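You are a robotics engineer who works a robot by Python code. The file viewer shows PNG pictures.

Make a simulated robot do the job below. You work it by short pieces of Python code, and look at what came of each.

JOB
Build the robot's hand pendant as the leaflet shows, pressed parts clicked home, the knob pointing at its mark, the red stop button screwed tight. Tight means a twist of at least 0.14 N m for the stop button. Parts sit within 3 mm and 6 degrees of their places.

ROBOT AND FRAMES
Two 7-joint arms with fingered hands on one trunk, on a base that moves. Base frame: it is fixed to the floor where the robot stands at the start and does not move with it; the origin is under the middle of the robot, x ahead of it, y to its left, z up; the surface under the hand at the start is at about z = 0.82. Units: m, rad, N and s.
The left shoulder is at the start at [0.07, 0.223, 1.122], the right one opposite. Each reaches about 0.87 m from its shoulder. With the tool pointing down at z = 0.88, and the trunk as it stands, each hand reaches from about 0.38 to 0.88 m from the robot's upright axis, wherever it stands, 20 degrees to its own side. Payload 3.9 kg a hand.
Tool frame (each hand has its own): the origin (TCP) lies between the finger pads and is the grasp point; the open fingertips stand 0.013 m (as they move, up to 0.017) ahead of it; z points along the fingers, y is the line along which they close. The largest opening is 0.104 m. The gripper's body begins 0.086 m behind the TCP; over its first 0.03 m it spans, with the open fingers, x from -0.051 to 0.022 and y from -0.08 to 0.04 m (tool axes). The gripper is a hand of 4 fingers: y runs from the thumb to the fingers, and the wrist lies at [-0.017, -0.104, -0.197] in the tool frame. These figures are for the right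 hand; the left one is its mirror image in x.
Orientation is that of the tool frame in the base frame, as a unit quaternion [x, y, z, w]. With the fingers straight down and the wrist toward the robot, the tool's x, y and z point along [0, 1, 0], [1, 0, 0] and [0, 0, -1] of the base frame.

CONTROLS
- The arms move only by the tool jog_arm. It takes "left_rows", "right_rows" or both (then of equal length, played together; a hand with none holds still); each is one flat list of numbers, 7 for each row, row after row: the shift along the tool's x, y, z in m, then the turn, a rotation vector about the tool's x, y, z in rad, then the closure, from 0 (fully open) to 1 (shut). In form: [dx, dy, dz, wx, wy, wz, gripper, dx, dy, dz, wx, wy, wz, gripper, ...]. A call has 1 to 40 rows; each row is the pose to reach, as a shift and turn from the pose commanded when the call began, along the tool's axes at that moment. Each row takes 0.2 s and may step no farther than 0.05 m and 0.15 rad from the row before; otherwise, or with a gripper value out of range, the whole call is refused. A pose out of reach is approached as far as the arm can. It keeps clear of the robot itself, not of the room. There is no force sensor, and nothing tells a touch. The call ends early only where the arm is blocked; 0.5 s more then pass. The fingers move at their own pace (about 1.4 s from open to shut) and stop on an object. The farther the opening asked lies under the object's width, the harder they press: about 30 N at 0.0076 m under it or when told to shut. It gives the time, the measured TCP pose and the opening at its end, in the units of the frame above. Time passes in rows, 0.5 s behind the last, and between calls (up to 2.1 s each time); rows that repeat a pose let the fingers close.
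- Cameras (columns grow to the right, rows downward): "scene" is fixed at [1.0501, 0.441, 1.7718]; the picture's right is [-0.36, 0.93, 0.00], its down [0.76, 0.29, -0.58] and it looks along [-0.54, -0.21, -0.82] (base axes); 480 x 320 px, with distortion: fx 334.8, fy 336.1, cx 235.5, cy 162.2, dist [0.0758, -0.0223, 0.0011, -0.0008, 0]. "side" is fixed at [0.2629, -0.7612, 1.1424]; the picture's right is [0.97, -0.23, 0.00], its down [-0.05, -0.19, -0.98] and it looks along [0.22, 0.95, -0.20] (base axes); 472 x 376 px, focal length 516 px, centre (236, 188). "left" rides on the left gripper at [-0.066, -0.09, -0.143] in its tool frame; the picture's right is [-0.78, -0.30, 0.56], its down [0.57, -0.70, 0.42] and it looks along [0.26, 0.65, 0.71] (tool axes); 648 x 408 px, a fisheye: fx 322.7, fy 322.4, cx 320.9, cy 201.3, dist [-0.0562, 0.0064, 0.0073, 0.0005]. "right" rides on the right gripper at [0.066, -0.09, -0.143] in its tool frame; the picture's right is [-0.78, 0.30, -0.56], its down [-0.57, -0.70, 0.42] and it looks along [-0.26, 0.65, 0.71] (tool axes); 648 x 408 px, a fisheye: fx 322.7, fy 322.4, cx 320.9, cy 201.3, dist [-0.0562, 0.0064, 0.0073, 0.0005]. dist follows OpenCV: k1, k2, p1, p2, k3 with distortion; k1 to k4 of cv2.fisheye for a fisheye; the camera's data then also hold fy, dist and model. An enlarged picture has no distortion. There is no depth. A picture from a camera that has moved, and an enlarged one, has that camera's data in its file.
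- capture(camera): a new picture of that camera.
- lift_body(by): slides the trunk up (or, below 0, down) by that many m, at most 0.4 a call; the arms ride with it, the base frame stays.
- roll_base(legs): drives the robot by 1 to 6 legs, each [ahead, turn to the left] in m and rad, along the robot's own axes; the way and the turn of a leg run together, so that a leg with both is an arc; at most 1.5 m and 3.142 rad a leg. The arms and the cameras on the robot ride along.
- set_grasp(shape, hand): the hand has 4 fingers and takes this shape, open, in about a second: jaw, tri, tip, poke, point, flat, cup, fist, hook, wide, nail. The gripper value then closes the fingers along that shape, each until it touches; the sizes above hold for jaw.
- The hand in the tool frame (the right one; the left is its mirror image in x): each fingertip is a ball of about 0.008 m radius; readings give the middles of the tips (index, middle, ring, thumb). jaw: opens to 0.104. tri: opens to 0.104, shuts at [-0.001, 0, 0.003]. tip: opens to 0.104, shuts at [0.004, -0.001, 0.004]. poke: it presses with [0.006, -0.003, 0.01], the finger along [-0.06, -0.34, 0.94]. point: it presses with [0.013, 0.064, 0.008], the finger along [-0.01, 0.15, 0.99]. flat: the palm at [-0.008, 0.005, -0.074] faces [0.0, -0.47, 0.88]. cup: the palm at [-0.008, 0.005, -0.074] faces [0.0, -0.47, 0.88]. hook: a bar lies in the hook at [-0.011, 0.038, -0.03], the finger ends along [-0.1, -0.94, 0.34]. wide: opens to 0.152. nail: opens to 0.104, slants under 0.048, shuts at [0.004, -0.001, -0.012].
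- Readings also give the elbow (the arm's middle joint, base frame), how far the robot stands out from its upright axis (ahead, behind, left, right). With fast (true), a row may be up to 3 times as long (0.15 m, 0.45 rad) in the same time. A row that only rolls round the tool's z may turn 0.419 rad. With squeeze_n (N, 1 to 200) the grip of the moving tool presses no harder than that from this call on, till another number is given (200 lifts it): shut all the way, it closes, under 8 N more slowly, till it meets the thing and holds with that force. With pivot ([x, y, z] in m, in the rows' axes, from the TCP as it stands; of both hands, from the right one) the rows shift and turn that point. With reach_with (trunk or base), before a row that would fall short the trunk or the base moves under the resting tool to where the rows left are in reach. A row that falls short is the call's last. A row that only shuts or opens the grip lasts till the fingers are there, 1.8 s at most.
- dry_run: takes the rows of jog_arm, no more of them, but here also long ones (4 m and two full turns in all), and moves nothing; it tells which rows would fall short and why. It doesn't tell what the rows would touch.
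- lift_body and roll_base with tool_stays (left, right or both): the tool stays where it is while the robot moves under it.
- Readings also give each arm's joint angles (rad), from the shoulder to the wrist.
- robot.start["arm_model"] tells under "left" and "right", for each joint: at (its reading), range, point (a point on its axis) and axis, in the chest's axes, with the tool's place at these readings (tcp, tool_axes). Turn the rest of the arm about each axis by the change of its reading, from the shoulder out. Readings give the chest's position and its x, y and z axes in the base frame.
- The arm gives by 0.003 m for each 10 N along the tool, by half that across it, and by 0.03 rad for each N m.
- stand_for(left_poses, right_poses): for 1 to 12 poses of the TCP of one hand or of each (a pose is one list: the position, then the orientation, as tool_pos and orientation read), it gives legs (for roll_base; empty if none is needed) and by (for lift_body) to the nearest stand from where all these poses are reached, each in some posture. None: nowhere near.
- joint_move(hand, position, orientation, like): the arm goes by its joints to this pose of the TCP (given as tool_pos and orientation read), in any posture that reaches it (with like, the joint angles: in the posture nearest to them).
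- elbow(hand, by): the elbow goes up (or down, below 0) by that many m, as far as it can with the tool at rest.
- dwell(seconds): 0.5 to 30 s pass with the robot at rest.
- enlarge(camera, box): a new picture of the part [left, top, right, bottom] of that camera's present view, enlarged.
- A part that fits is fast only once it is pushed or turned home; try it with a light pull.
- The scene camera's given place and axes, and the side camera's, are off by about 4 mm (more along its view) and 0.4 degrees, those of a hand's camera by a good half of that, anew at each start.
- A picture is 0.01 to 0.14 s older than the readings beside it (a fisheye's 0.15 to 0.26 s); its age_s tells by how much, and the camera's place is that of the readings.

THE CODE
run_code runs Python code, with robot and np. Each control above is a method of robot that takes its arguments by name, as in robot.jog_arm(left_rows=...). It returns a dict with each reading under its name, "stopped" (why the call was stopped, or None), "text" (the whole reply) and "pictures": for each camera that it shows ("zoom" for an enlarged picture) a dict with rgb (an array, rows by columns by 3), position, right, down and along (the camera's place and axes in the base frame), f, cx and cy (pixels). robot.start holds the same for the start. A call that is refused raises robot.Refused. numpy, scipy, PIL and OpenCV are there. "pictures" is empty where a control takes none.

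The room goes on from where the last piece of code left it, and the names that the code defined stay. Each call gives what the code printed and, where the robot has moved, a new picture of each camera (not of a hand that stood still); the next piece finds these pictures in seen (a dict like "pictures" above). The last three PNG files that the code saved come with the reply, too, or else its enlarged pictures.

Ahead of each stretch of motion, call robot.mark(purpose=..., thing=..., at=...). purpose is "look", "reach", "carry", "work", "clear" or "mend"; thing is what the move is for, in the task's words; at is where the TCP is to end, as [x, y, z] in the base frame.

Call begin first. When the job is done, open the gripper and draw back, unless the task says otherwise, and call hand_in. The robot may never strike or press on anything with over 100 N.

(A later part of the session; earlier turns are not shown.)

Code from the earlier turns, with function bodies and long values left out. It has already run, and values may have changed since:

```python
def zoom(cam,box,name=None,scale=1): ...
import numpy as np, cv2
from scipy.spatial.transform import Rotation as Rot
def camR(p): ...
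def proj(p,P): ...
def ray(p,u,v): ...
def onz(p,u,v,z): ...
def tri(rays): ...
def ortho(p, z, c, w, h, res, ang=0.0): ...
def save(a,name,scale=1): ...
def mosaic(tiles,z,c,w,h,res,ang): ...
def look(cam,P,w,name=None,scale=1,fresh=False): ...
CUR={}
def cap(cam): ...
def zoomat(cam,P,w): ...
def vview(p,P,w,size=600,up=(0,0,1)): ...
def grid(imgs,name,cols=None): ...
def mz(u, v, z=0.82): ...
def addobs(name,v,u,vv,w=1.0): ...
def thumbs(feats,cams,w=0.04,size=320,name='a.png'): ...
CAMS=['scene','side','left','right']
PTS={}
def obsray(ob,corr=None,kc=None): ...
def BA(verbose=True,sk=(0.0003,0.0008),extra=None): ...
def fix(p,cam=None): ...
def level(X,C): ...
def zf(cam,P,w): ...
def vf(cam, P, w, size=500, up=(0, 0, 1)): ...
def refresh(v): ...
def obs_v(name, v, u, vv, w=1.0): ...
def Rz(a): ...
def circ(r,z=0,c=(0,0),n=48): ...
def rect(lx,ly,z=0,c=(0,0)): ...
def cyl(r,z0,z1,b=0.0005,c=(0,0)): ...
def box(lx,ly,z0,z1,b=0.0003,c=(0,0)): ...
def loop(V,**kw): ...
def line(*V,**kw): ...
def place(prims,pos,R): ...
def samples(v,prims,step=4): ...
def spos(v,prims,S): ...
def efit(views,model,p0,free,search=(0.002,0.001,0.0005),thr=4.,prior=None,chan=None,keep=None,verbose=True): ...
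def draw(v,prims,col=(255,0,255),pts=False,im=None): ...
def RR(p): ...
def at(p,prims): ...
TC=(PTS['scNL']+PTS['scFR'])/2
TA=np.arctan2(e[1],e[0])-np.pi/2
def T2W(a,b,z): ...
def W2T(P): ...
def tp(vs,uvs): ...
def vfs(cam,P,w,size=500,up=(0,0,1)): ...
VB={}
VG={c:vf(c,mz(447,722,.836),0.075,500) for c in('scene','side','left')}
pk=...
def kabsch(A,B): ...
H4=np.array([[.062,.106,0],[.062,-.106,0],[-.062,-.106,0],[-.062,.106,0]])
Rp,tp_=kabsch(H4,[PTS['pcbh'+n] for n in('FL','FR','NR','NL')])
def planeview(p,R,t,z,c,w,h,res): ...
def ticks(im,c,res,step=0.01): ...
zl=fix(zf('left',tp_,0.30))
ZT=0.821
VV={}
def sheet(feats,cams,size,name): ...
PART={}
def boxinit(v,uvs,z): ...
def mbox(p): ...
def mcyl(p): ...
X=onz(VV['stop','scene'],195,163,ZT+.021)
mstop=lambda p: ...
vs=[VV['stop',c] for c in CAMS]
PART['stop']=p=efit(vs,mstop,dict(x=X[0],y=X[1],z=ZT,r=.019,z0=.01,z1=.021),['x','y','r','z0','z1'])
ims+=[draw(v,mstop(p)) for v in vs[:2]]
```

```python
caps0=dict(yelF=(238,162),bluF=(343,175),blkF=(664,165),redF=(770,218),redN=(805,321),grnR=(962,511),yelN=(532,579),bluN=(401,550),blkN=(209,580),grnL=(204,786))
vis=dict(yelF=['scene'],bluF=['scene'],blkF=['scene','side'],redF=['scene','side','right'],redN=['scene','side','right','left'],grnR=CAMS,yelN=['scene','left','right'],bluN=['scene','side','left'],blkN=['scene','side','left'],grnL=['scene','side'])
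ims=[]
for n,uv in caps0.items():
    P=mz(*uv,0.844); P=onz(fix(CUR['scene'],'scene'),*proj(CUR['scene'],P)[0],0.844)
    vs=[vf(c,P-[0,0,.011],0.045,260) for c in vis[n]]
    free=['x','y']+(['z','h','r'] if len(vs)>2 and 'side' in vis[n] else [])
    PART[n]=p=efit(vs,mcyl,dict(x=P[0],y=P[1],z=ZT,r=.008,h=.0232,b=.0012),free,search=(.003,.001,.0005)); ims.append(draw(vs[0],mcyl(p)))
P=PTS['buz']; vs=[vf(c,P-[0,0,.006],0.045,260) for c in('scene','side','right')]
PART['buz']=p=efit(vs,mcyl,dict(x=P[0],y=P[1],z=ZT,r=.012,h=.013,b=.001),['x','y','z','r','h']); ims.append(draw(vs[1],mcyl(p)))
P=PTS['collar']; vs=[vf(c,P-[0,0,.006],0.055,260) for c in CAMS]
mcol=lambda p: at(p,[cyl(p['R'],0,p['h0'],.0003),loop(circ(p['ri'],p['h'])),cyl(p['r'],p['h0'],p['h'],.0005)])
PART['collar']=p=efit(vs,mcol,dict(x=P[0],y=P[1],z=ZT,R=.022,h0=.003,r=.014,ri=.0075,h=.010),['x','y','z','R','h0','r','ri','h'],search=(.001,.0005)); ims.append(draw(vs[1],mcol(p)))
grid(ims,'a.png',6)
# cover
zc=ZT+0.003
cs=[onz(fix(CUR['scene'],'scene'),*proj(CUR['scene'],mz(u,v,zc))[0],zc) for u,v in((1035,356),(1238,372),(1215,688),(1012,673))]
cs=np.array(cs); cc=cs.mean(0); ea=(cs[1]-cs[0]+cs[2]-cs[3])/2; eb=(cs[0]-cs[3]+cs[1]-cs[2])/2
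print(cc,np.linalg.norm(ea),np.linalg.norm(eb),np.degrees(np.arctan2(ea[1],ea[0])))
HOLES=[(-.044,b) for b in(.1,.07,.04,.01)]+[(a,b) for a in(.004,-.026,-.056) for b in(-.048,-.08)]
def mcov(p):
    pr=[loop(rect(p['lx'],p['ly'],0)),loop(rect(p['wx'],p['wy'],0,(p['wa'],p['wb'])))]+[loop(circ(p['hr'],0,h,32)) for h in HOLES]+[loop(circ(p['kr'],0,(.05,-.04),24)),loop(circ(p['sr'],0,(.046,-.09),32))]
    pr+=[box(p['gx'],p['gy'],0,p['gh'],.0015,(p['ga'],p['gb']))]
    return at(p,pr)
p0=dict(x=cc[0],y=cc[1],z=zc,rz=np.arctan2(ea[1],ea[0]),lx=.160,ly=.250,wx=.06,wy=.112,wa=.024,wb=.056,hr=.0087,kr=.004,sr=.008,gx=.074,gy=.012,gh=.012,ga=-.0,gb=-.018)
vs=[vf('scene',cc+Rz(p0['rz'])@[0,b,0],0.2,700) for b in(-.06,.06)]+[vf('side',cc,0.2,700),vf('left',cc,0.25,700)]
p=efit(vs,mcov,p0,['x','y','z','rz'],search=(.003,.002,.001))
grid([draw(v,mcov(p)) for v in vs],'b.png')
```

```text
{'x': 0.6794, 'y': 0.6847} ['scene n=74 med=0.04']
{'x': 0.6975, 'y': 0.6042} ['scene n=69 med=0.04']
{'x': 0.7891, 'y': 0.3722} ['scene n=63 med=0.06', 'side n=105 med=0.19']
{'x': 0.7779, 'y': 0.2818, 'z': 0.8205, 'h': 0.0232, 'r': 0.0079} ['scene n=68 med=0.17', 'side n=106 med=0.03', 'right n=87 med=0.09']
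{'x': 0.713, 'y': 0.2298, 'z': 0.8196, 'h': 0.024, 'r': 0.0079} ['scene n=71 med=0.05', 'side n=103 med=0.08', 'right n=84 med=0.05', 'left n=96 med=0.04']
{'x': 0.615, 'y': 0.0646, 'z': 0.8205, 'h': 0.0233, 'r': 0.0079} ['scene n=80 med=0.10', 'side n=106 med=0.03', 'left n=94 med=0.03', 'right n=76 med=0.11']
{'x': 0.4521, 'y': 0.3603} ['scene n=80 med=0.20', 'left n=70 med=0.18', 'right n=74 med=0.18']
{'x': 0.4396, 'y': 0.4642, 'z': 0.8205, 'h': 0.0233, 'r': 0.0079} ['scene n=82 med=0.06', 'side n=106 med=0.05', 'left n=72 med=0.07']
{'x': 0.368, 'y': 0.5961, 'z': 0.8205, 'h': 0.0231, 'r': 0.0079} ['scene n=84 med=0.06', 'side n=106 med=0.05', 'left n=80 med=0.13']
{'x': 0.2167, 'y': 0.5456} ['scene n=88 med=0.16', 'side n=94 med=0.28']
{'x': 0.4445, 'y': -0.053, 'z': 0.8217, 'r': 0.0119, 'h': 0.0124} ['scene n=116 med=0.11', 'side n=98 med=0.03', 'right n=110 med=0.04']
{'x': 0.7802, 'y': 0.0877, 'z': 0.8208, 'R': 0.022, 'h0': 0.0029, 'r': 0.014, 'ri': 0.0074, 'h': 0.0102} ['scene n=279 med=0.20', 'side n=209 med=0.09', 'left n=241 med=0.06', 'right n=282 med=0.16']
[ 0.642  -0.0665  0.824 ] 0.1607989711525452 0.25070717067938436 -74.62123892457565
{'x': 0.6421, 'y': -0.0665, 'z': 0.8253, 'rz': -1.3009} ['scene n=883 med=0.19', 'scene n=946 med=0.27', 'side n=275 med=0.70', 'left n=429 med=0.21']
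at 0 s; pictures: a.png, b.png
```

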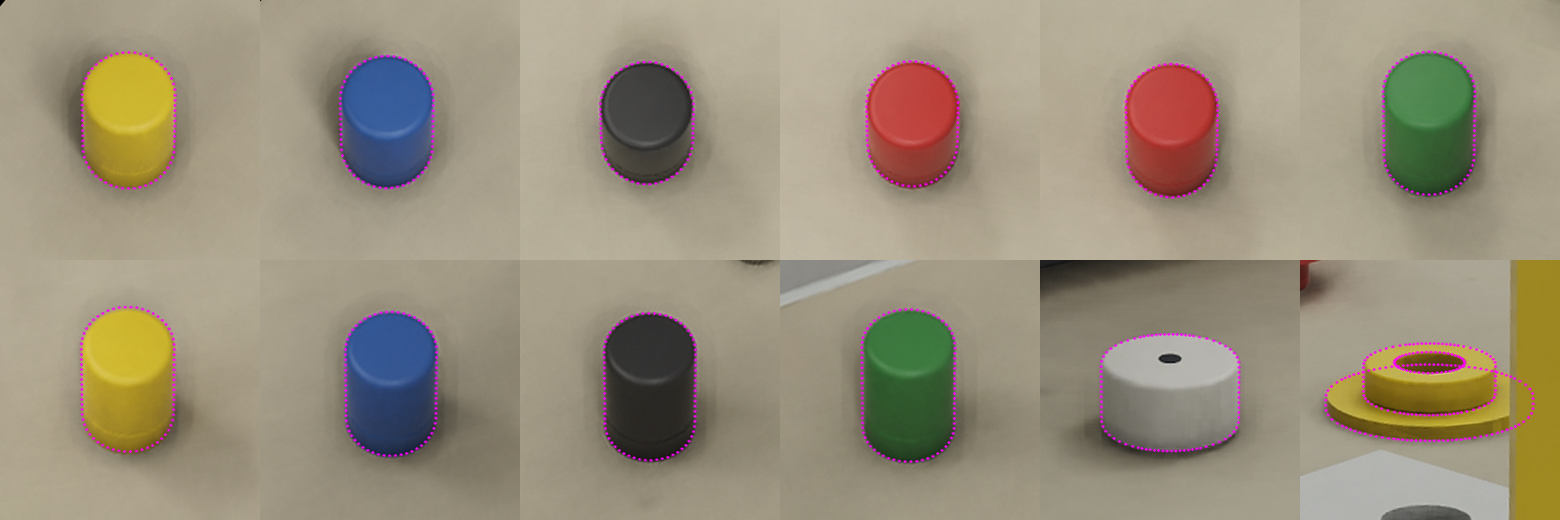

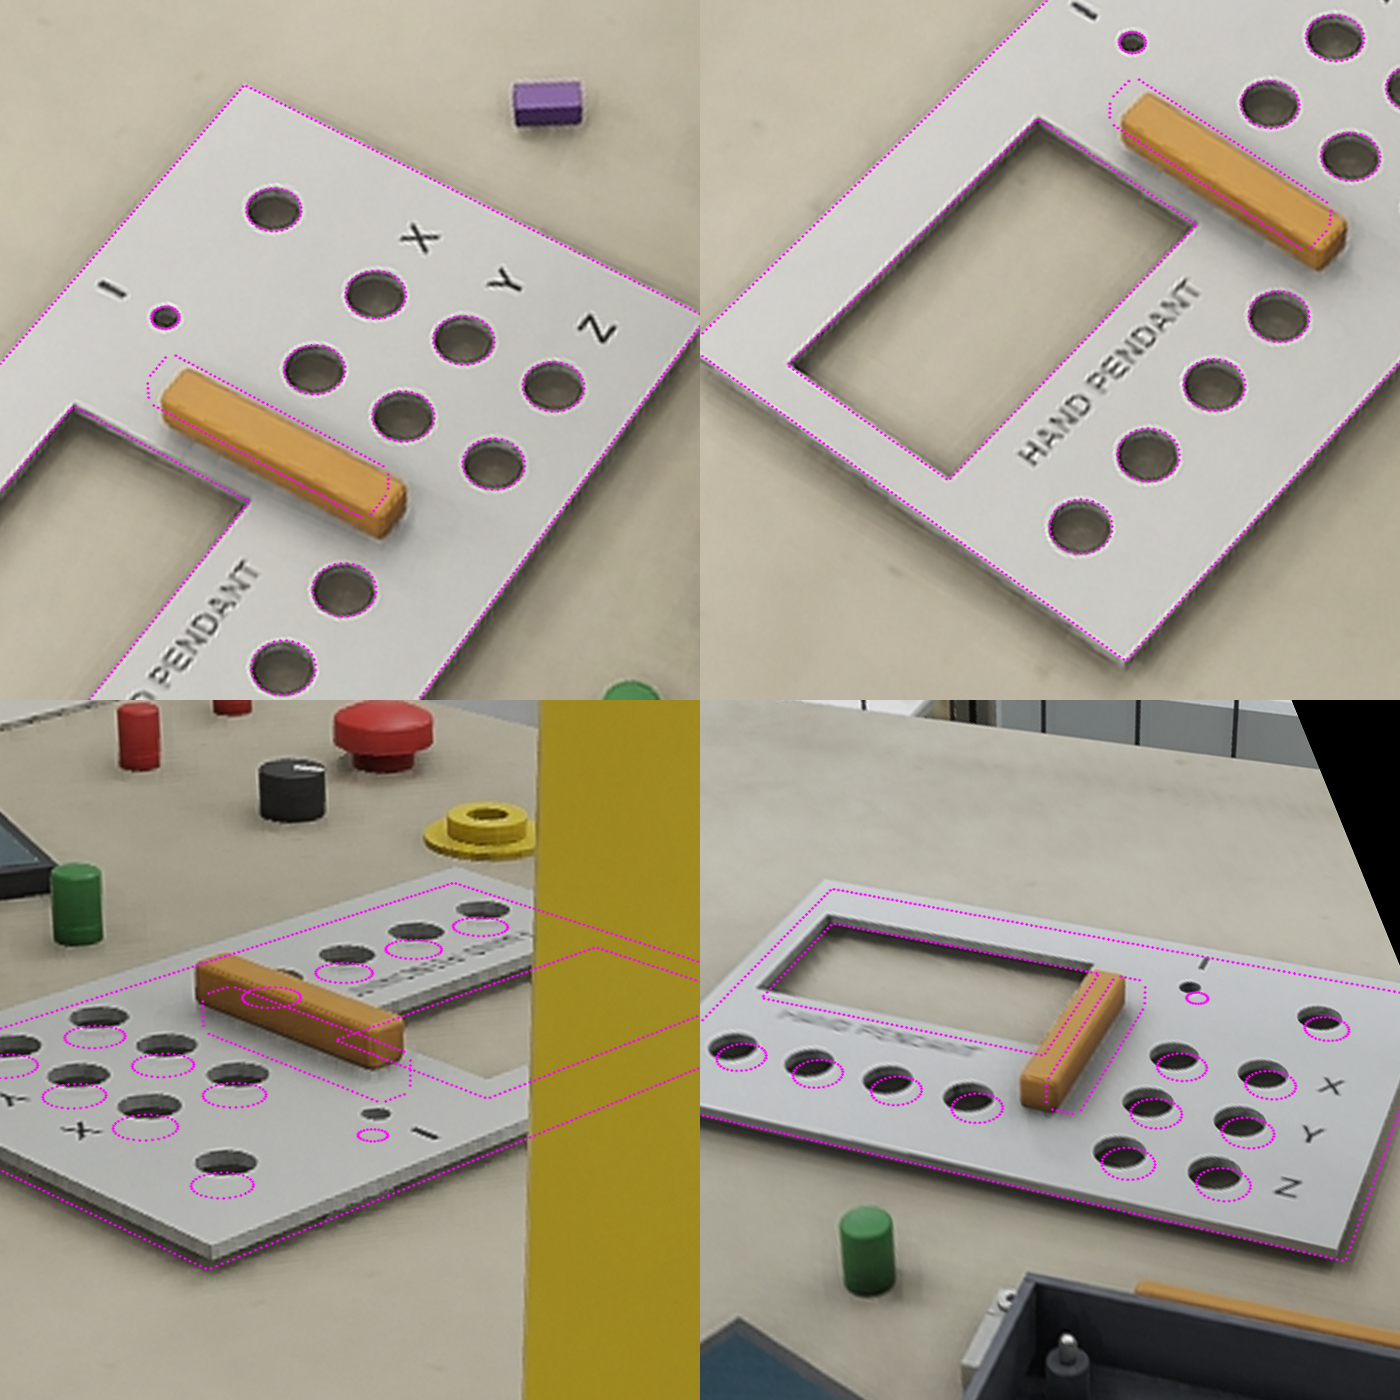

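```python
ZT=0.8205
o=fix(CUR['scene'],'scene')['position']; P=np.array([p['x'],p['y'],p['z']]); P=o+(P-o)*(0.8305-o[2])/(P[2]-o[2])
p.update(x=P[0],y=P[1],z=P[2],ga=-.005,gb=-.016)
p=efit(vs,mcov,p,['x','y','z','rz','ga','gb'],search=(.003,.002,.001))
p=efit(vs,mcov,p,['x','y','z','rz','rx','ry','lx','ly','wx','wy','wa','wb','hr','kr','sr','gx','gy','gh','ga','gb'],search=(.001,.001,.0007))
PART['cover']=p
v1=vf('side',at(p,[line([.08,-.125,0])])[0]['V'][0],0.06,480)
v2=vf('left',at(p,[line([-.08,-.125,0])])[0]['V'][0],0.06,480)
grid([draw(vs[2],mcov(p))[110:590,110:590],v1,v2],'a.png',3)
# leaflet corners
zs=fix(zf('side',[0.6,0.45,0.92],0.6)); save(zs['rgb'],'b.png',2); print(zs['f'],zs['cx'],zs['cy'])
```

```text
{'x': 0.6443, 'y': -0.0641, 'z': 0.8301, 'rz': -1.3008, 'ga': -0.0075, 'gb': -0.0144} ['scene n=973 med=0.20', 'scene n=1023 med=0.17', 'side n=824 med=0.12', 'left n=1022 med=0.23']
Traceback (most recent call last):
  File "code17", line 6, in <module>
    p=efit(vs,mcov,p,['x','y','z','rz','rx','ry','lx','ly','wx','wy','wa','wb','hr','kr','sr','gx','gy','gh','ga','gb'],search=(.001,.001,.0007))
KeyError: 'rx'
at 0 s; pictures: none, as the robot has not moved
```

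```python
p.update(rx=0,ry=0)
p=efit(vs,mcov,p,['x','y','z','rz','rx','ry','lx','ly','wx','wy','wa','wb','hr','kr','sr','gx','gy','gh','ga','gb'],search=(.001,.001,.0007))
PART['cover']=p
v1=vf('side',at(p,[line([.08,-.125,0])])[0]['V'][0],0.06,480)
v2=vf('left',at(p,[line([-.08,-.125,0])])[0]['V'][0],0.06,480)
grid([draw(vs[2],mcov(p))[110:590,110:590],v1,v2],'a.png',3)
zs=fix(zf('side',[0.6,0.45,0.92],0.6)); save(zs['rgb'],'b.png',2); print(zs['f'],zs['cx'],zs['cy'])
```

```text
{'x': 0.6443, 'y': -0.064, 'z': 0.83, 'rz': -1.3015, 'rx': 0.001, 'ry': 0.0013, 'lx': 0.1597, 'ly': 0.2494, 'wx': 0.0601, 'wy': 0.1119, 'wa': 0.0239, 'wb': 0.0548, 'hr': 0.0086, 'kr': 0.004, 'sr': 0.0079, 'gx': 0.0739, 'gy': 0.0133, 'gh': 0.0137, 'ga': -0.0075, 'gb': -0.0151} ['scene n=969 med=0.11', 'scene n=1018 med=0.08', 'side n=864 med=0.10', 'left n=1047 med=0.29']
805.9 202.5 209.1
at 0 s; pictures: a.png, b.png
```

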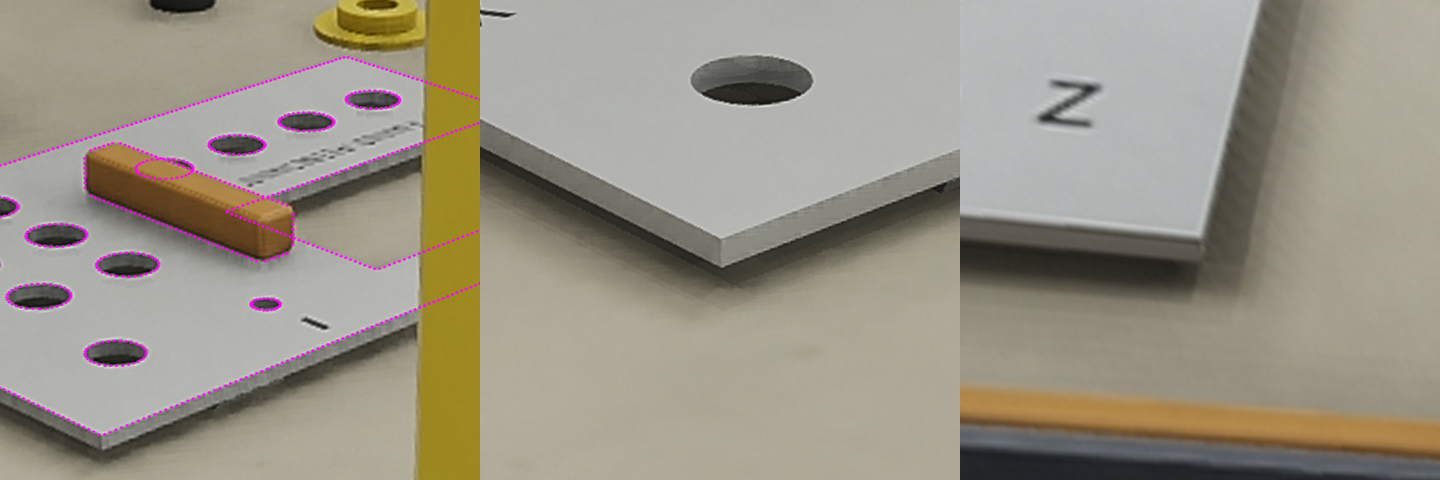

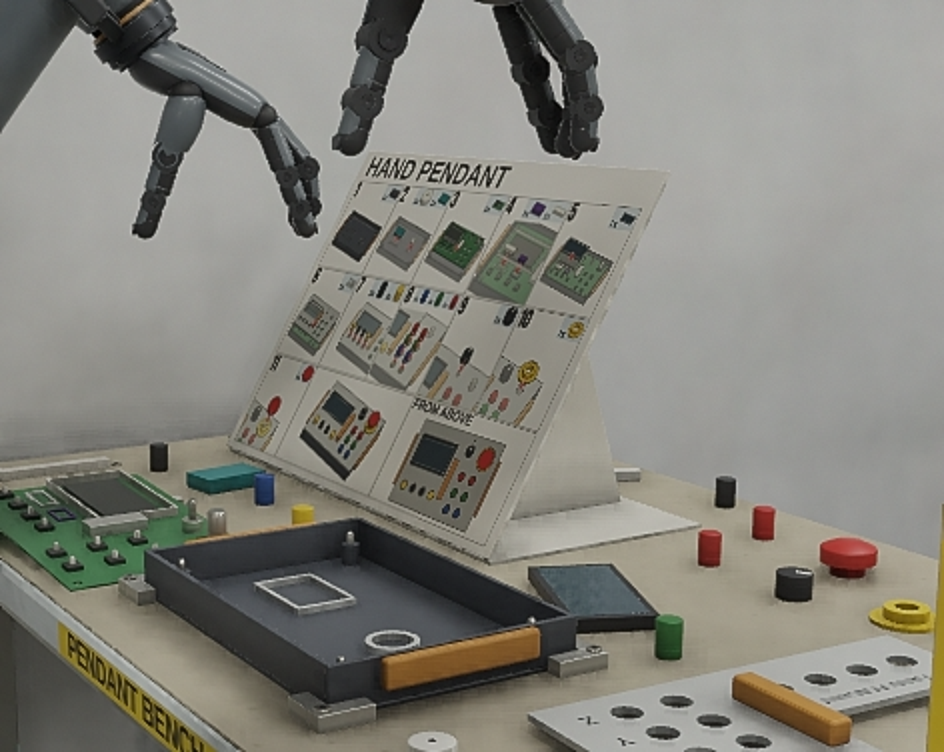

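```python
sc=fix(CUR['scene'],'scene')
TR,e=tri([ray(zs,669/2,171/2),ray(sc,*proj(CUR['scene'],mz(716,464))[0])]); print('top right',W2T(TR),e)
TL,e=tri([ray(zs,367/2,151/2),ray(sc,420,212)]); print('top left',W2T(TL),e)
print('foot R',W2T(onz(zs,490/2,559/2,ZT)),'foot L',W2T(onz(zs,228/2,447/2,ZT)))
def mzf(u,v,z): return onz(sc,*proj(CUR['scene'],mz(u,v))[0],z)
for n,uv in dict(baseFR=(711,234),baseFL=(181,217),ribR=(604,244),ribL=(288,235),tFL=(108,97),tNL=(84,808),tNR=(1455,852),rail0=(168,605),rail1=(164,761)).items(): print(n,W2T(mzf(*uv,ZT)))
for n,p in PART.items(): print(n,W2T([p['x'],p['y'],p['z']]),'yaw',np.round(np.degrees(p.get('rz',TA)-TA),1))
print('robot',W2T([0,0,0]))
lib5=r'''
AM=robot.start['arm_model']
def fk(hand,q,full=False):
    m=AM[hand]; R=np.eye(3); t=np.zeros(3); pts=[]; axs=[]
    for i in range(7):
        p=np.array(m['point'][i]); a=np.array(m['axis'][i]); a=a/np.linalg.norm(a)
        pts.append(R@p+t); axs.append(R@a)
        th=q[i]-m['at'][i]; K=np.array([[0,-a[2],a[1]],[a[2],0,-a[0]],[-a[1],a[0],0]]); Ri=np.eye(3)+np.sin(th)*K+(1-np.cos(th))*K@K
        t=R@(p-Ri@p)+t; R=R@Ri
    P=R@np.array(m['tcp'])+t; Rt=R@np.array(m['tool_axes']).T
    return (P,Rt,np.array(pts),np.array(axs)) if full else (P,Rt)
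def ik(hand,P,R,q0,chest,w0=0.02,iters=60):
    cp,cR=chest; P=cR.T@(np.array(P)-cp); R=cR.T@R; rg=np.array(AM[hand]['range']); q=np.array(q0,float)
    for _ in range(iters):
        p,r,pts,axs=fk(hand,q,True)
        e=np.r_[P-p,0.3*Rot.from_matrix(R@r.T).as_rotvec()]
        if np.linalg.norm(e)<1e-4: break
        J=np.vstack([np.cross(axs,p-pts).T,0.3*axs.T])
        for _k in range(2):
            dq=J.T@np.linalg.solve(J@J.T+w0**2*np.eye(6),e)
            lim=((q<=rg[:,0]+.031)&(dq<0))|((q>=rg[:,1]-.031)&(dq>0))
            if not lim.any(): break
            J[:,lim]=0
        dq*=min(1,0.4/max(abs(dq).max(),1e-9)); q=np.clip(q+dq,rg[:,0]+.03,rg[:,1]-.03)
    return q,np.linalg.norm(e)
def down(yaw,tilt=0.,roll=0.):
    # fingers down, tool y along heading yaw; tilt>0 brings the wrist over the TCP (fingers lean back to the thumb side)
    R0=np.array([[0,1,0],[1,0,0],[0,0,-1.]]).T
    return Rz(yaw)@R0@Rot.from_rotvec([tilt,0,0]).as_matrix()@Rot.from_rotvec([0,roll,0]).as_matrix()
def chest_of(x,y,h,z): return (np.array([x,y,z]),Rz(h))
'''
open('lib5.py','w').write(lib5); exec(lib5)
for h in('left','right'):
    P,R,pts,axs=fk(h,robot.start[h+'_joint angles'],True); print(h,P+robot.start['chest position'],robot.start[h+'_tool_pos']); print((pts-P)@R)
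print(down(0,.3)@[-.017,-.104,-.197])
save(np.hstack([cv2.resize(zoom('scene',[130,0,380,166])['rgb'],None,fx=1.6,fy=1.6)[:500],cv2.resize(zoom('side',[0,0,300,240])['rgb'],None,fx=1.5,fy=1.5)[:500]]),'a.png')
```

```text
top right [0.2958 0.0627 1.0851] [0.0007138161677791646, 0.000713816167779153]
top left [0.293  0.4811 1.0842] [0.0019829175810028073, 0.001982917581002675]
foot R [0.1576 0.0779 0.8205] foot L [0.1528 0.4976 0.8205]
baseFR [0.336  0.0621 0.8205]
baseFL [0.3356 0.4826 0.8205]
ribR [0.3253 0.1467 0.8205]
ribL [0.3241 0.3973 0.8205]
tFL [0.4288 0.5436 0.8205]
tNL [-0.1355  0.5441  0.8205]
tNR [-0.1342 -0.5436  0.8205]
rail0 [0.0277 0.4828 0.8205]
rail1 [-0.0961  0.4819  0.8205]
purple [-0.0471 -0.2652  0.821 ] yaw 123.4
disp [ 0.1544 -0.0406  0.821 ] yaw 67.1
batt [0.0879 0.3607 0.821 ] yaw 8.0
white [0.3783 0.2093 0.821 ] yaw -27.0
knob [ 0.276  -0.0956  0.8207] yaw 0.0
stop [ 0.3436 -0.0772  0.821 ] yaw 0.0
yelF [0.3863 0.4315 0.821 ] yaw 0.0
bluF [0.3788 0.3493 0.821 ] yaw 0.0
blkF [0.395  0.1004 0.821 ] yaw 0.0
redF [0.3566 0.0177 0.8205] yaw 0.0
redN [ 0.2789 -0.0118  0.8196] yaw 0.0
grnR [ 0.1349 -0.1391  0.8205] yaw 0.0
yelN [0.0705 0.1924 0.821 ] yaw 0.0
bluN [0.0904 0.2951 0.8205] yaw 0.0
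blkN [0.0627 0.4426 0.8205] yaw 0.0
grnL [-0.0968  0.4408  0.821 ] yaw 0.0
buz [-0.0634 -0.1988  0.8217] yaw 0.0
collar [ 0.2992 -0.1677  0.8208] yaw 0.0
cover [ 0.1234 -0.2705  0.83  ] yaw -92.4
robot [-0.4703 -0.0121  0.    ]
left [0.4107 0.4437 1.0425] [0.4111, 0.4434, 1.042]
[[-0.2907 -0.3409 -0.0801]
 [-0.2212 -0.3411 -0.0801]
 [-0.1524 -0.3422 -0.0272]
 [ 0.0202 -0.322   0.0808]
 [ 0.0174 -0.2462 -0.0031]
 [ 0.0168 -0.1044 -0.1965]
 [ 0.0168 -0.0714 -0.1526]]
right [0.4964 0.0961 1.116 ] [0.4956, 0.0973, 1.1151]
[[-0.251  -0.4262 -0.007 ]
 [-0.3127 -0.4065 -0.0325]
 [-0.3334 -0.3284 -0.0641]
 [-0.3533 -0.1414 -0.1448]
 [-0.2559 -0.0963 -0.1802]
 [-0.0168 -0.1045 -0.1966]
 [-0.0168 -0.0714 -0.1527]]
[-0.0411 -0.017   0.2189]
at 0 s; pictures: a.png
```

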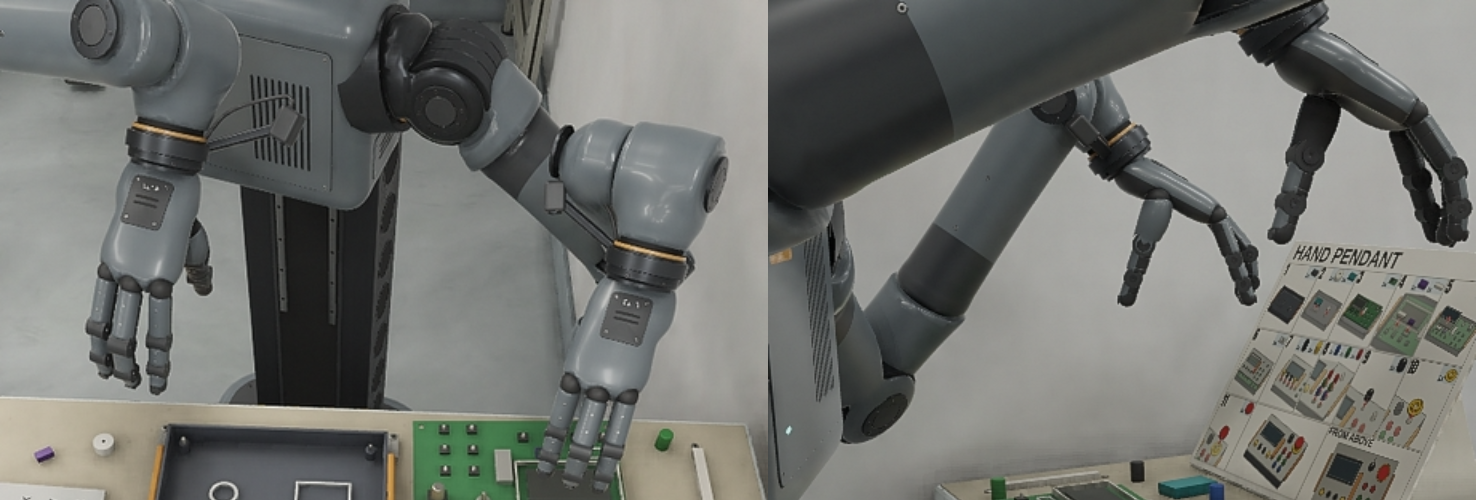

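```python
for uv in [(0,22),(35,75),(68,125),(0,240),(10,300),(20,140),(0,60)]: print(uv,W2T(onz(sc,*uv,0.0)))
a=zoom('side',[0,150,280,376],'a.png',2)
b=zoom('scene',[0,0,480,320],'b.png',2.5)
c=zoom('right',[100,0,460,200],'c.png',1.5)
```

```text
(0, 22) [-1.9822 -2.0868 -0.    ]
(35, 75) [-1.3321 -1.5429  0.    ]
(68, 125) [-0.8465 -1.135   0.    ]
(0, 240) [-0.0177 -1.2134  0.    ]
(10, 300) [ 0.2797 -1.0261  0.    ]
(20, 140) [-0.7006 -1.3966  0.    ]
(0, 60) [-1.4854 -1.8709  0.    ]
at 0 s; pictures: a.png, b.png, c.png
```

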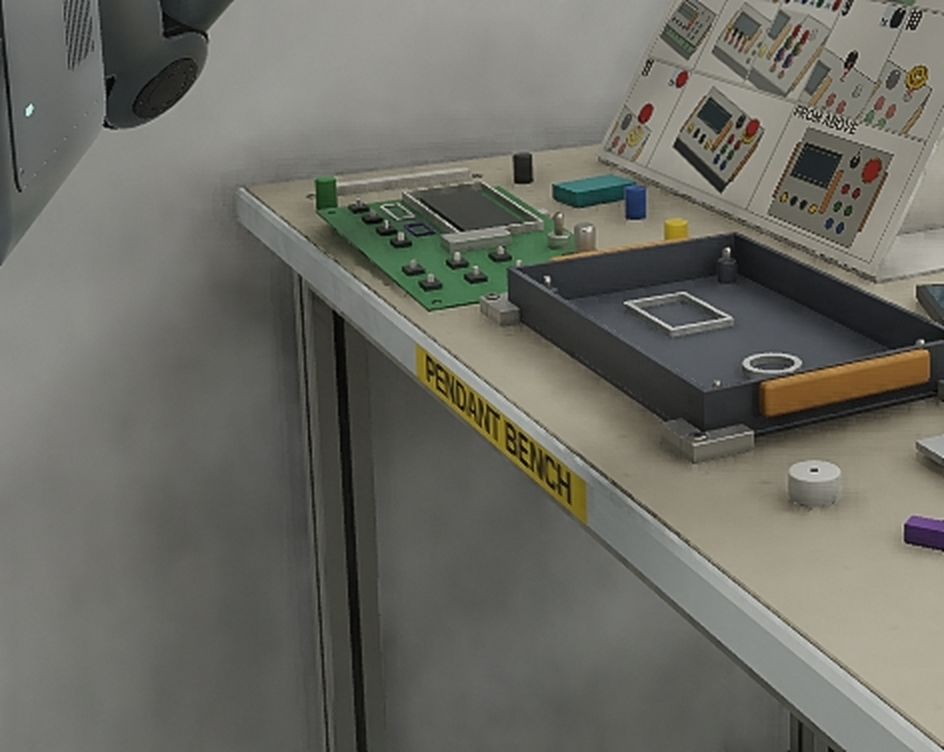

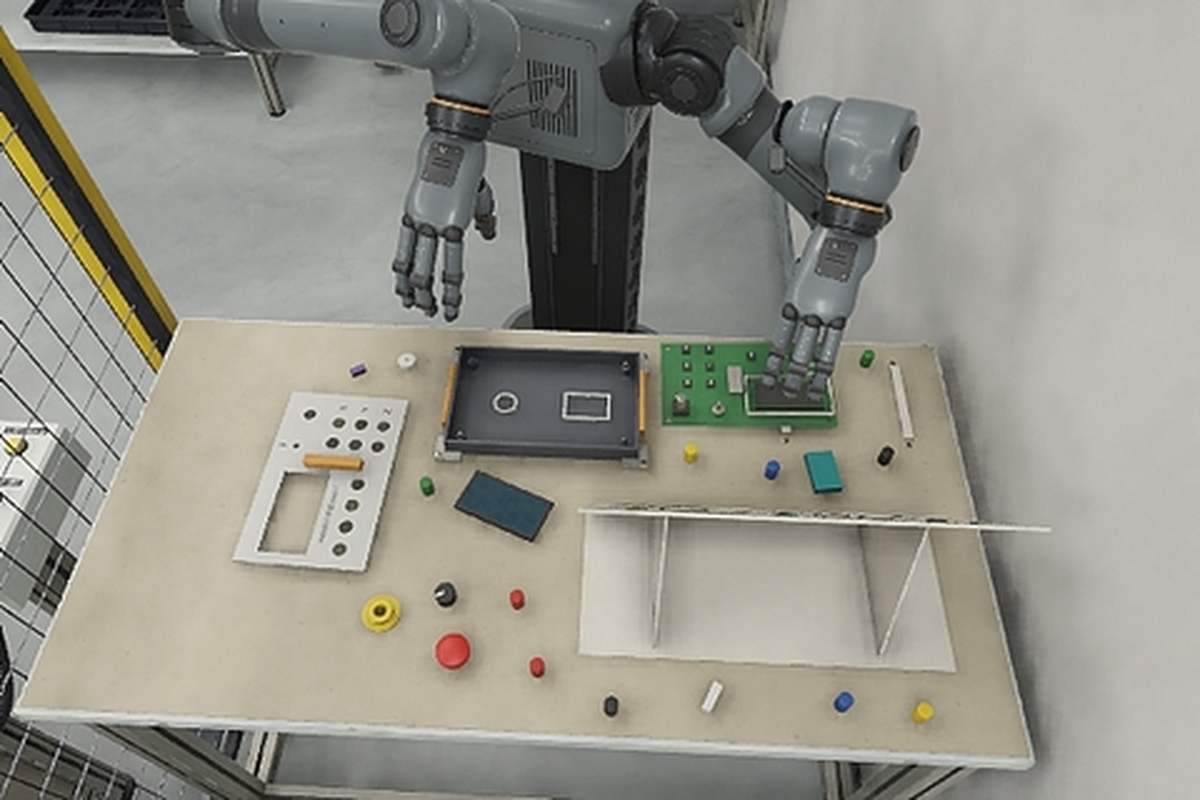

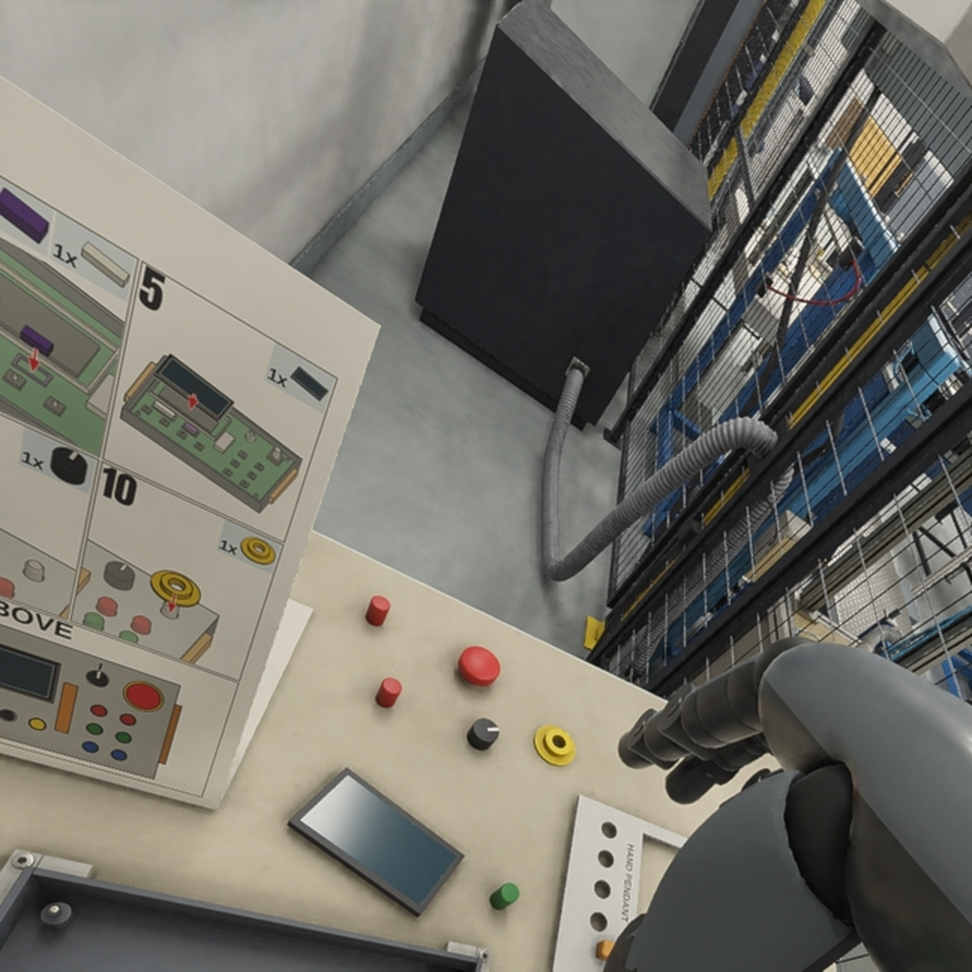

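```python
zr=fix(zoom('right',[20,330,330,408]),'right')
zr2=fix(zf('right',[0.42,0.14,0.83],0.5))
v1=vview(zr2,[0.12,0.0,0.35],0.9,700,up=(1,0,0))
zl2=fix(zoom('left',[400,200,648,408]),'left'); v2=vview(zl2,[0.12,0.0,0.35],0.9,700,up=(1,0,0))
grid([v1,v2],'a.png')
def armpts(h,rd):
    P,R,pts,axs=fk(h,rd[h+'_joint angles'],True); cR=np.array(rd['chest axes']).T
    return np.vstack([pts,P])@cR.T+rd['chest position']
def spheres(v,PR,im=None,col=(255,0,255)):
    im=v['rgb'].copy() if im is None else im
    for P,r in PR:
        q=proj(v,P)[0]; d=(np.array(P)-v['position'])@v['along']
        cv2.circle(im,(int(q[0]),int(q[1])),int(r*v['f']/d),col,1,cv2.LINE_AA)
    return im
A=armpts('left',robot.start); B=armpts('right',robot.start)
v3=vf('side',A[4]+[.05,0,0],0.6,700); v4=vf('scene',A[4]+[.05,-.03,0],0.55,700)
PR=[(A[3],.06),(A[4],.045),(A[4]*.5+A[5]*.5,.04),(A[5],.05),(A[6],.04)]
grid([spheres(v3,PR),spheres(v4,PR)],'b.png')
for uv in [(793,262),(780,200),(768,100)]: print('wall foot',W2T(onz(sc,uv[0]/2.5,uv[1]/2.5,0)))
```

```text
wall foot [-1.1285  0.6015  0.    ]
wall foot [-1.3942  0.5851 -0.    ]
wall foot [-1.897   0.5835  0.    ]
at 0 s; pictures: a.png, b.png
```

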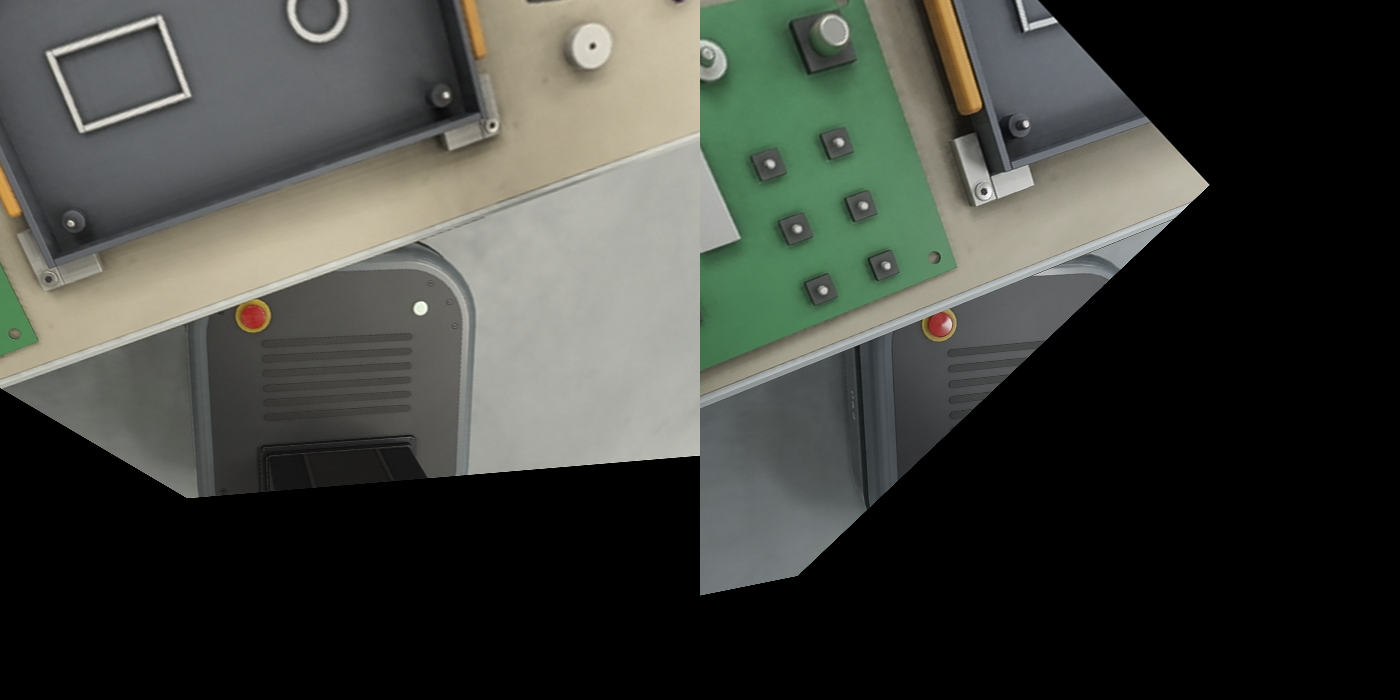

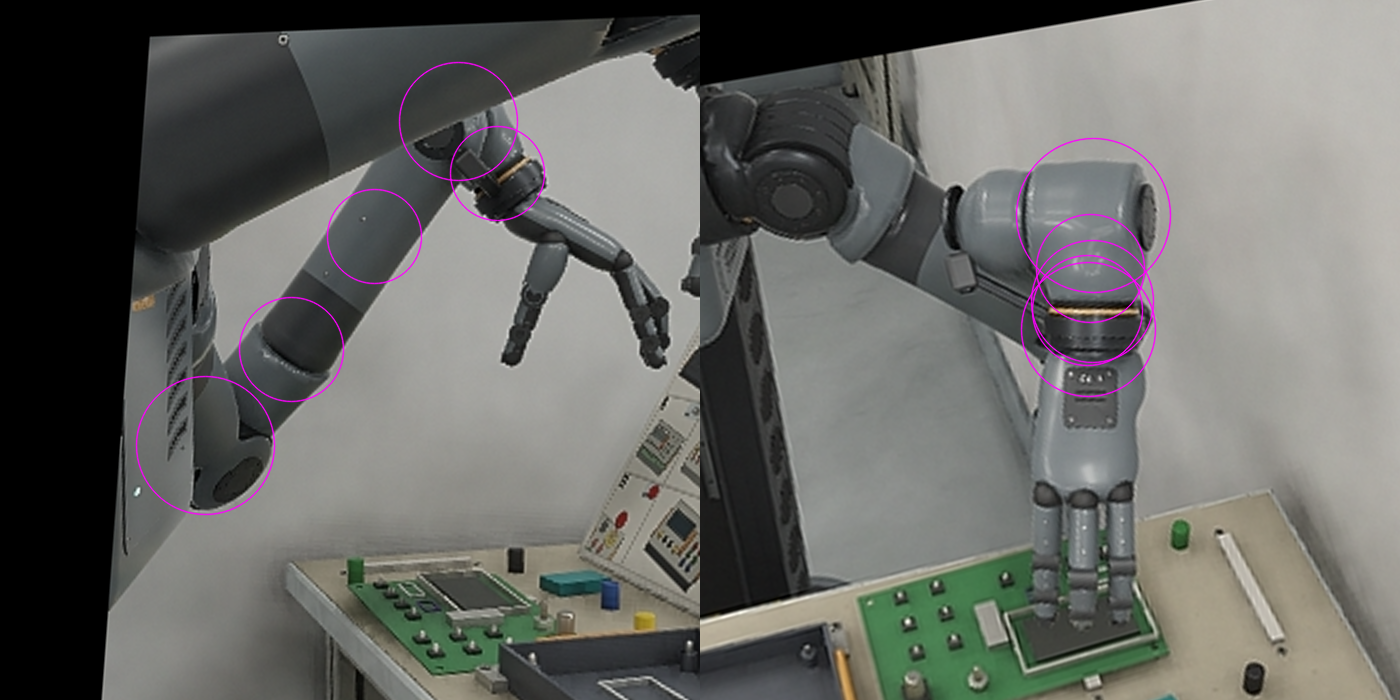

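```python
X,e=tp([v1,v2],[(253,316),(240,324)]); print('estop',X,e)
zb=X[2]-0.01
for uv in [(262,449),(415,437),(268,456),(409,445),(190,330),(197,490),(476,320),(468,470),(380,248),(440,252)]: print(uv,onz(v1,*uv,zb))
# column front corners seen by the scene camera; vertical planes
for uv in [(521,160),(531,325),(622,172),(628,328),(650,130),(640,320)]:
    o,d=ray(sc,uv[0]/2.5,uv[1]/2.5); print(uv,[ (o+d*(x-o[0])/d[0]).round(3) for x in (0.0,-0.05)])
sd=fix(CUR['side'],'side')
for uv in [(105,60),(105,110),(20,190),(0,265)]:
    o,d=ray(fix(a,'side'),uv[0]/2,uv[1]/2); print(uv,[(o+d*(y-o[1])/d[1]).round(3) for y in(0.1,-0.1)])
```

```text
estop [0.1471 0.1179 0.2572] [0.3 0.3]
(262, 449) [-0.0561  0.1119  0.2472]
(415, 437) [-0.0549 -0.118   0.2472]
(268, 456) [-0.0679  0.1036  0.2472]
(409, 445) [-0.0673 -0.109   0.2472]
(190, 330) [0.1284 0.2035 0.2472]
(197, 490) [-0.1135  0.2083  0.2472]
(476, 320) [ 0.1235 -0.2051  0.2472]
(468, 470) [-0.1171 -0.2044  0.2472]
(380, 248) [ 0.2332 -0.0606  0.2472]
(440, 252) [ 0.225  -0.1469  0.2472]
(521, 160) [array([ 0.   , -0.072,  0.842]), array([-0.05 , -0.097,  0.798])]
(531, 325) [array([ 0.   , -0.08 ,  0.417]), array([-0.05 , -0.105,  0.352])]
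(622, 172) [array([0.   , 0.108, 0.869]), array([-0.05 ,  0.092,  0.826])]
(628, 328) [array([0.   , 0.134, 0.495]), array([-0.05 ,  0.119,  0.434])]
(650, 130) [array([0.   , 0.15 , 0.959]), array([-0.05 ,  0.136,  0.921])]
(640, 320) [array([0.   , 0.157, 0.528]), array([-0.05 ,  0.143,  0.469])]
(105, 60) [array([0.134, 0.1  , 1.009]), array([ 0.164, -0.1  ,  1.04 ])]
(105, 110) [array([0.133, 0.1  , 0.985]), array([ 0.163, -0.1  ,  1.022])]
(20, 190) [array([0.092, 0.1  , 0.948]), array([ 0.132, -0.1  ,  0.993])]
(0, 265) [array([0.08 , 0.1  , 0.912]), array([ 0.122, -0.1  ,  0.965])]
at 0 s; pictures: none, as the robot has not moved
```

```python
lib6=r'''
def W2Tn(P):
    P=np.atleast_2d(P); return (P-np.r_[TC[:2],0])@Rz(TA)
def T2Wn(P): return np.atleast_2d(P)@Rz(TA).T+np.r_[TC[:2],0]
def seg(a,b,r,n): return [(a+(b-a)*t,r) for t in np.linspace(0,1,n)]
def handsph(hand,gap=0.03):
    s=1 if hand=='right' else -1; A=lambda x,y,z: np.array([s*x,y,z]); g=gap/2+.008
    L=seg(A(-.017,-.104,-.197),A(-.017,-.056,-.132),.037,4)
    for x in(.0,-.033): L+=seg(A(x,-.04,-.112),A(x,.03,-.068),.023,4)
    L+=seg(A(.066,-.09,-.143),A(.072,-.102,-.16),.017,2)+seg(A(.06,-.09,-.145),A(.01,-.07,-.15),.008,3)
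    for x in(.012,-.011,-.036):
        L+=seg(A(x,.04,-.06),A(x,max(.04,g+.012),-.03),.013,2)
    L+=seg(A(.009,max(.035,g+.01),-.025),A(.005,g+.003,-.008),.011,2)
    L+=seg(A(0,-.035,-.09),A(0,-g-.012,-.04),.017,3)+seg(A(0,-g-.01,-.03),A(0,-g-.003,-.01),.011,2)
    return np.array([p for p,r in L]),np.array([r for p,r in L])
HS={h:handsph(h) for h in('left','right')}
def armsph(hand,q,chest):
    P,R,pts,axs=fk(hand,q,True); cp,cR=chest
    a5=axs[4]*np.sign(axs[4]@(pts[5]-pts[4])); e=pts[4]+a5*((pts[5]-pts[4])@a5); u=(e-pts[5])/np.linalg.norm(e-pts[5])
    L=seg(pts[1],pts[3],.055,6)+[(pts[3],.068)]+seg(pts[3],pts[4],.048,3)+seg(pts[4],e,.039,9)+seg(pts[5]+.058*u,pts[5]-.008*u,.045,4)
    C=np.vstack([np.array([p for p,r in L]),HS[hand][0]@R.T+P]); r=np.r_[[r for p,r in L],HS[hand][1]]
    return C@cR.T+cp,r,len(L)
LF0=np.array([0.155,0,0.8205]); LF1=np.array([0.296,0,1.086]); LU=(LF1-LF0)/np.linalg.norm(LF1-LF0); LL=np.linalg.norm(LF1-LF0)
def dleaf(T):
    s=np.clip((T-LF0)@LU,0,LL); Q=LF0+s[:,None]*LU; Q[:,1]=np.clip(T[:,1],.060,.490); d=np.linalg.norm(T-Q,axis=1)-.003
    for b in(.147,.397):
        A=np.array([.327,b,.8205]); B=np.array([.262,b,1.02]); u=B-A; s=np.clip((T-A)@u/(u@u),0,1); d=np.minimum(d,np.linalg.norm(T-A-s[:,None]*u,axis=1)-.003)
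    return d
def dbox(P,lo,hi): return np.linalg.norm(np.maximum(np.maximum(np.array(lo)-P,P-np.array(hi)),0),axis=1)
def clear(hand,q,chest,vec=False):
    C,r,n=armsph(hand,q,chest); T=W2Tn(C); Cc=(C-chest[0])@chest[1]
    d=dict(leaf=dleaf(T)-r,wall=0.582-T[:,1]-r,fence=np.hypot(np.maximum(-0.22-T[:,0],0),np.maximum(T[:,1]+0.57,0))-r,
      table=(dbox(T,[-.137,-.545,.78],[.43,.545,.86])-r)[:n],
      body=np.minimum(dbox(Cc,[-.1,-.13,-.21],[.135,.13,.12]),dbox(Cc,[-.235,-.115,-1.2],[-.06,.115,.4]))[4:]-r[4:])
    return d if vec else {k:round(float(v.min()),3) for k,v in d.items()}
def standchest(a,b,h,z): return (np.r_[T2Wn([a,b,0])[0][:2],z],Rz(TA+h))
def rdchest(rd): return (np.array(rd['chest position']),np.array(rd['chest axes']).T)
def dT(yaw,tilt=0,roll=0): return down(TA+np.radians(yaw),np.radians(tilt),np.radians(roll))
rng=np.random.default_rng(0)
def postures(hand,P,R,chest,n=30,seeds=()):
    rg=np.array(AM[hand]['range']); out=[]
    for k in range(n+len(seeds)):
        q0=seeds[k] if k<len(seeds) else rg[:,0]+(rg[:,1]-rg[:,0])*rng.uniform(.1,.9,7)
        q,e=ik(hand,P,R,q0,chest,iters=40)
        if e<1e-3:
            c=clear(hand,q,chest); m=np.minimum(q-rg[:,0],rg[:,1]-q).min(); out.append((min(c.values()),m,q,c))
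    return sorted(out,key=lambda o:-min(o[0],o[1]*.3,0.08)-0.001*o[1])
'''
open('lib6.py','w').write(lib6); exec(lib6)
import time
for h in('left','right'): print(clear(h,robot.start[h+'_joint angles'],rdchest(robot.start)))
t0=time.time()
ch=standchest(-0.15,0.10,0,1.36)
for nm,(a_,b_) in dict(yelF=(.386,.4315),bluF=(.379,.349),white=(.378,.209),blkF=(.395,.10)).items():
  for hand in('left','right'):
    res=[]
    for yaw in(-150,-120,-90,-60,60,90,120,150):
      for roll in(-25,0,25):
        o=postures(hand,T2W(a_,b_,.84),dT(yaw,0,roll),ch,6)
        if o: res.append((round(o[0][0],3),yaw,roll,round(o[0][1],2)))
    print(nm,hand,sorted(res)[::-1][:5],round(time.time()-t0))
```

```text
{'leaf': 0.146, 'wall': 0.112, 'fence': 0.702, 'table': 0.079, 'body': 0.231}
{'leaf': 0.245, 'wall': 0.538, 'fence': 0.136, 'table': 0.339, 'body': 0.149}
yelF left [(0.021, 60, 25, np.float64(0.09)), (0.015, 120, 0, np.float64(0.45)), (0.015, 90, 0, np.float64(0.65)), (0.009, 90, 25, np.float64(0.46)), (0.005, 150, 0, np.float64(0.3))] 3
yelF right [] 7
bluF left [(0.052, -120, 0, np.float64(0.17)), (0.038, -60, -25, np.float64(0.04)), (0.034, 90, 25, np.float64(0.39)), (0.032, -120, 25, np.float64(0.03)), (0.027, 150, -25, np.float64(0.4))] 10
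bluF right [(-0.04, 60, 0, np.float64(0.03)), (-0.042, 90, -25, np.float64(0.24)), (-0.047, 60, -25, np.float64(0.03))] 13
white left [(0.025, -60, -25, np.float64(0.16)), (0.008, -150, 0, np.float64(0.44)), (0.004, 120, -25, np.float64(0.03)), (0.001, -120, 0, np.float64(0.13)), (-0.017, -90, 0, np.float64(0.17))] 16
white right [(0.042, 60, 25, np.float64(0.32)), (0.036, 120, -25, np.float64(0.53)), (0.011, 90, 0, np.float64(0.29)), (0.001, 150, -25, np.float64(0.33)), (-0.009, 90, -25, np.float64(0.57))] 20
blkF left [(0.049, -60, -25, np.float64(0.03)), (0.045, -120, 25, np.float64(0.13)), (0.044, -90, 0, np.float64(0.03)), (0.034, -150, 25, np.float64(0.05)), (0.029, -120, 0, np.float64(0.59))] 23
blkF right [(0.07, 60, 25, np.float64(0.66)), (0.053, 90, 0, np.float64(0.42)), (0.039, 150, -25, np.float64(0.56)), (0.038, 120, 0, np.float64(0.59)), (0.033, 90, -25, np.float64(0.81))] 26
at 0 s; pictures: none, as the robot has not moved
```

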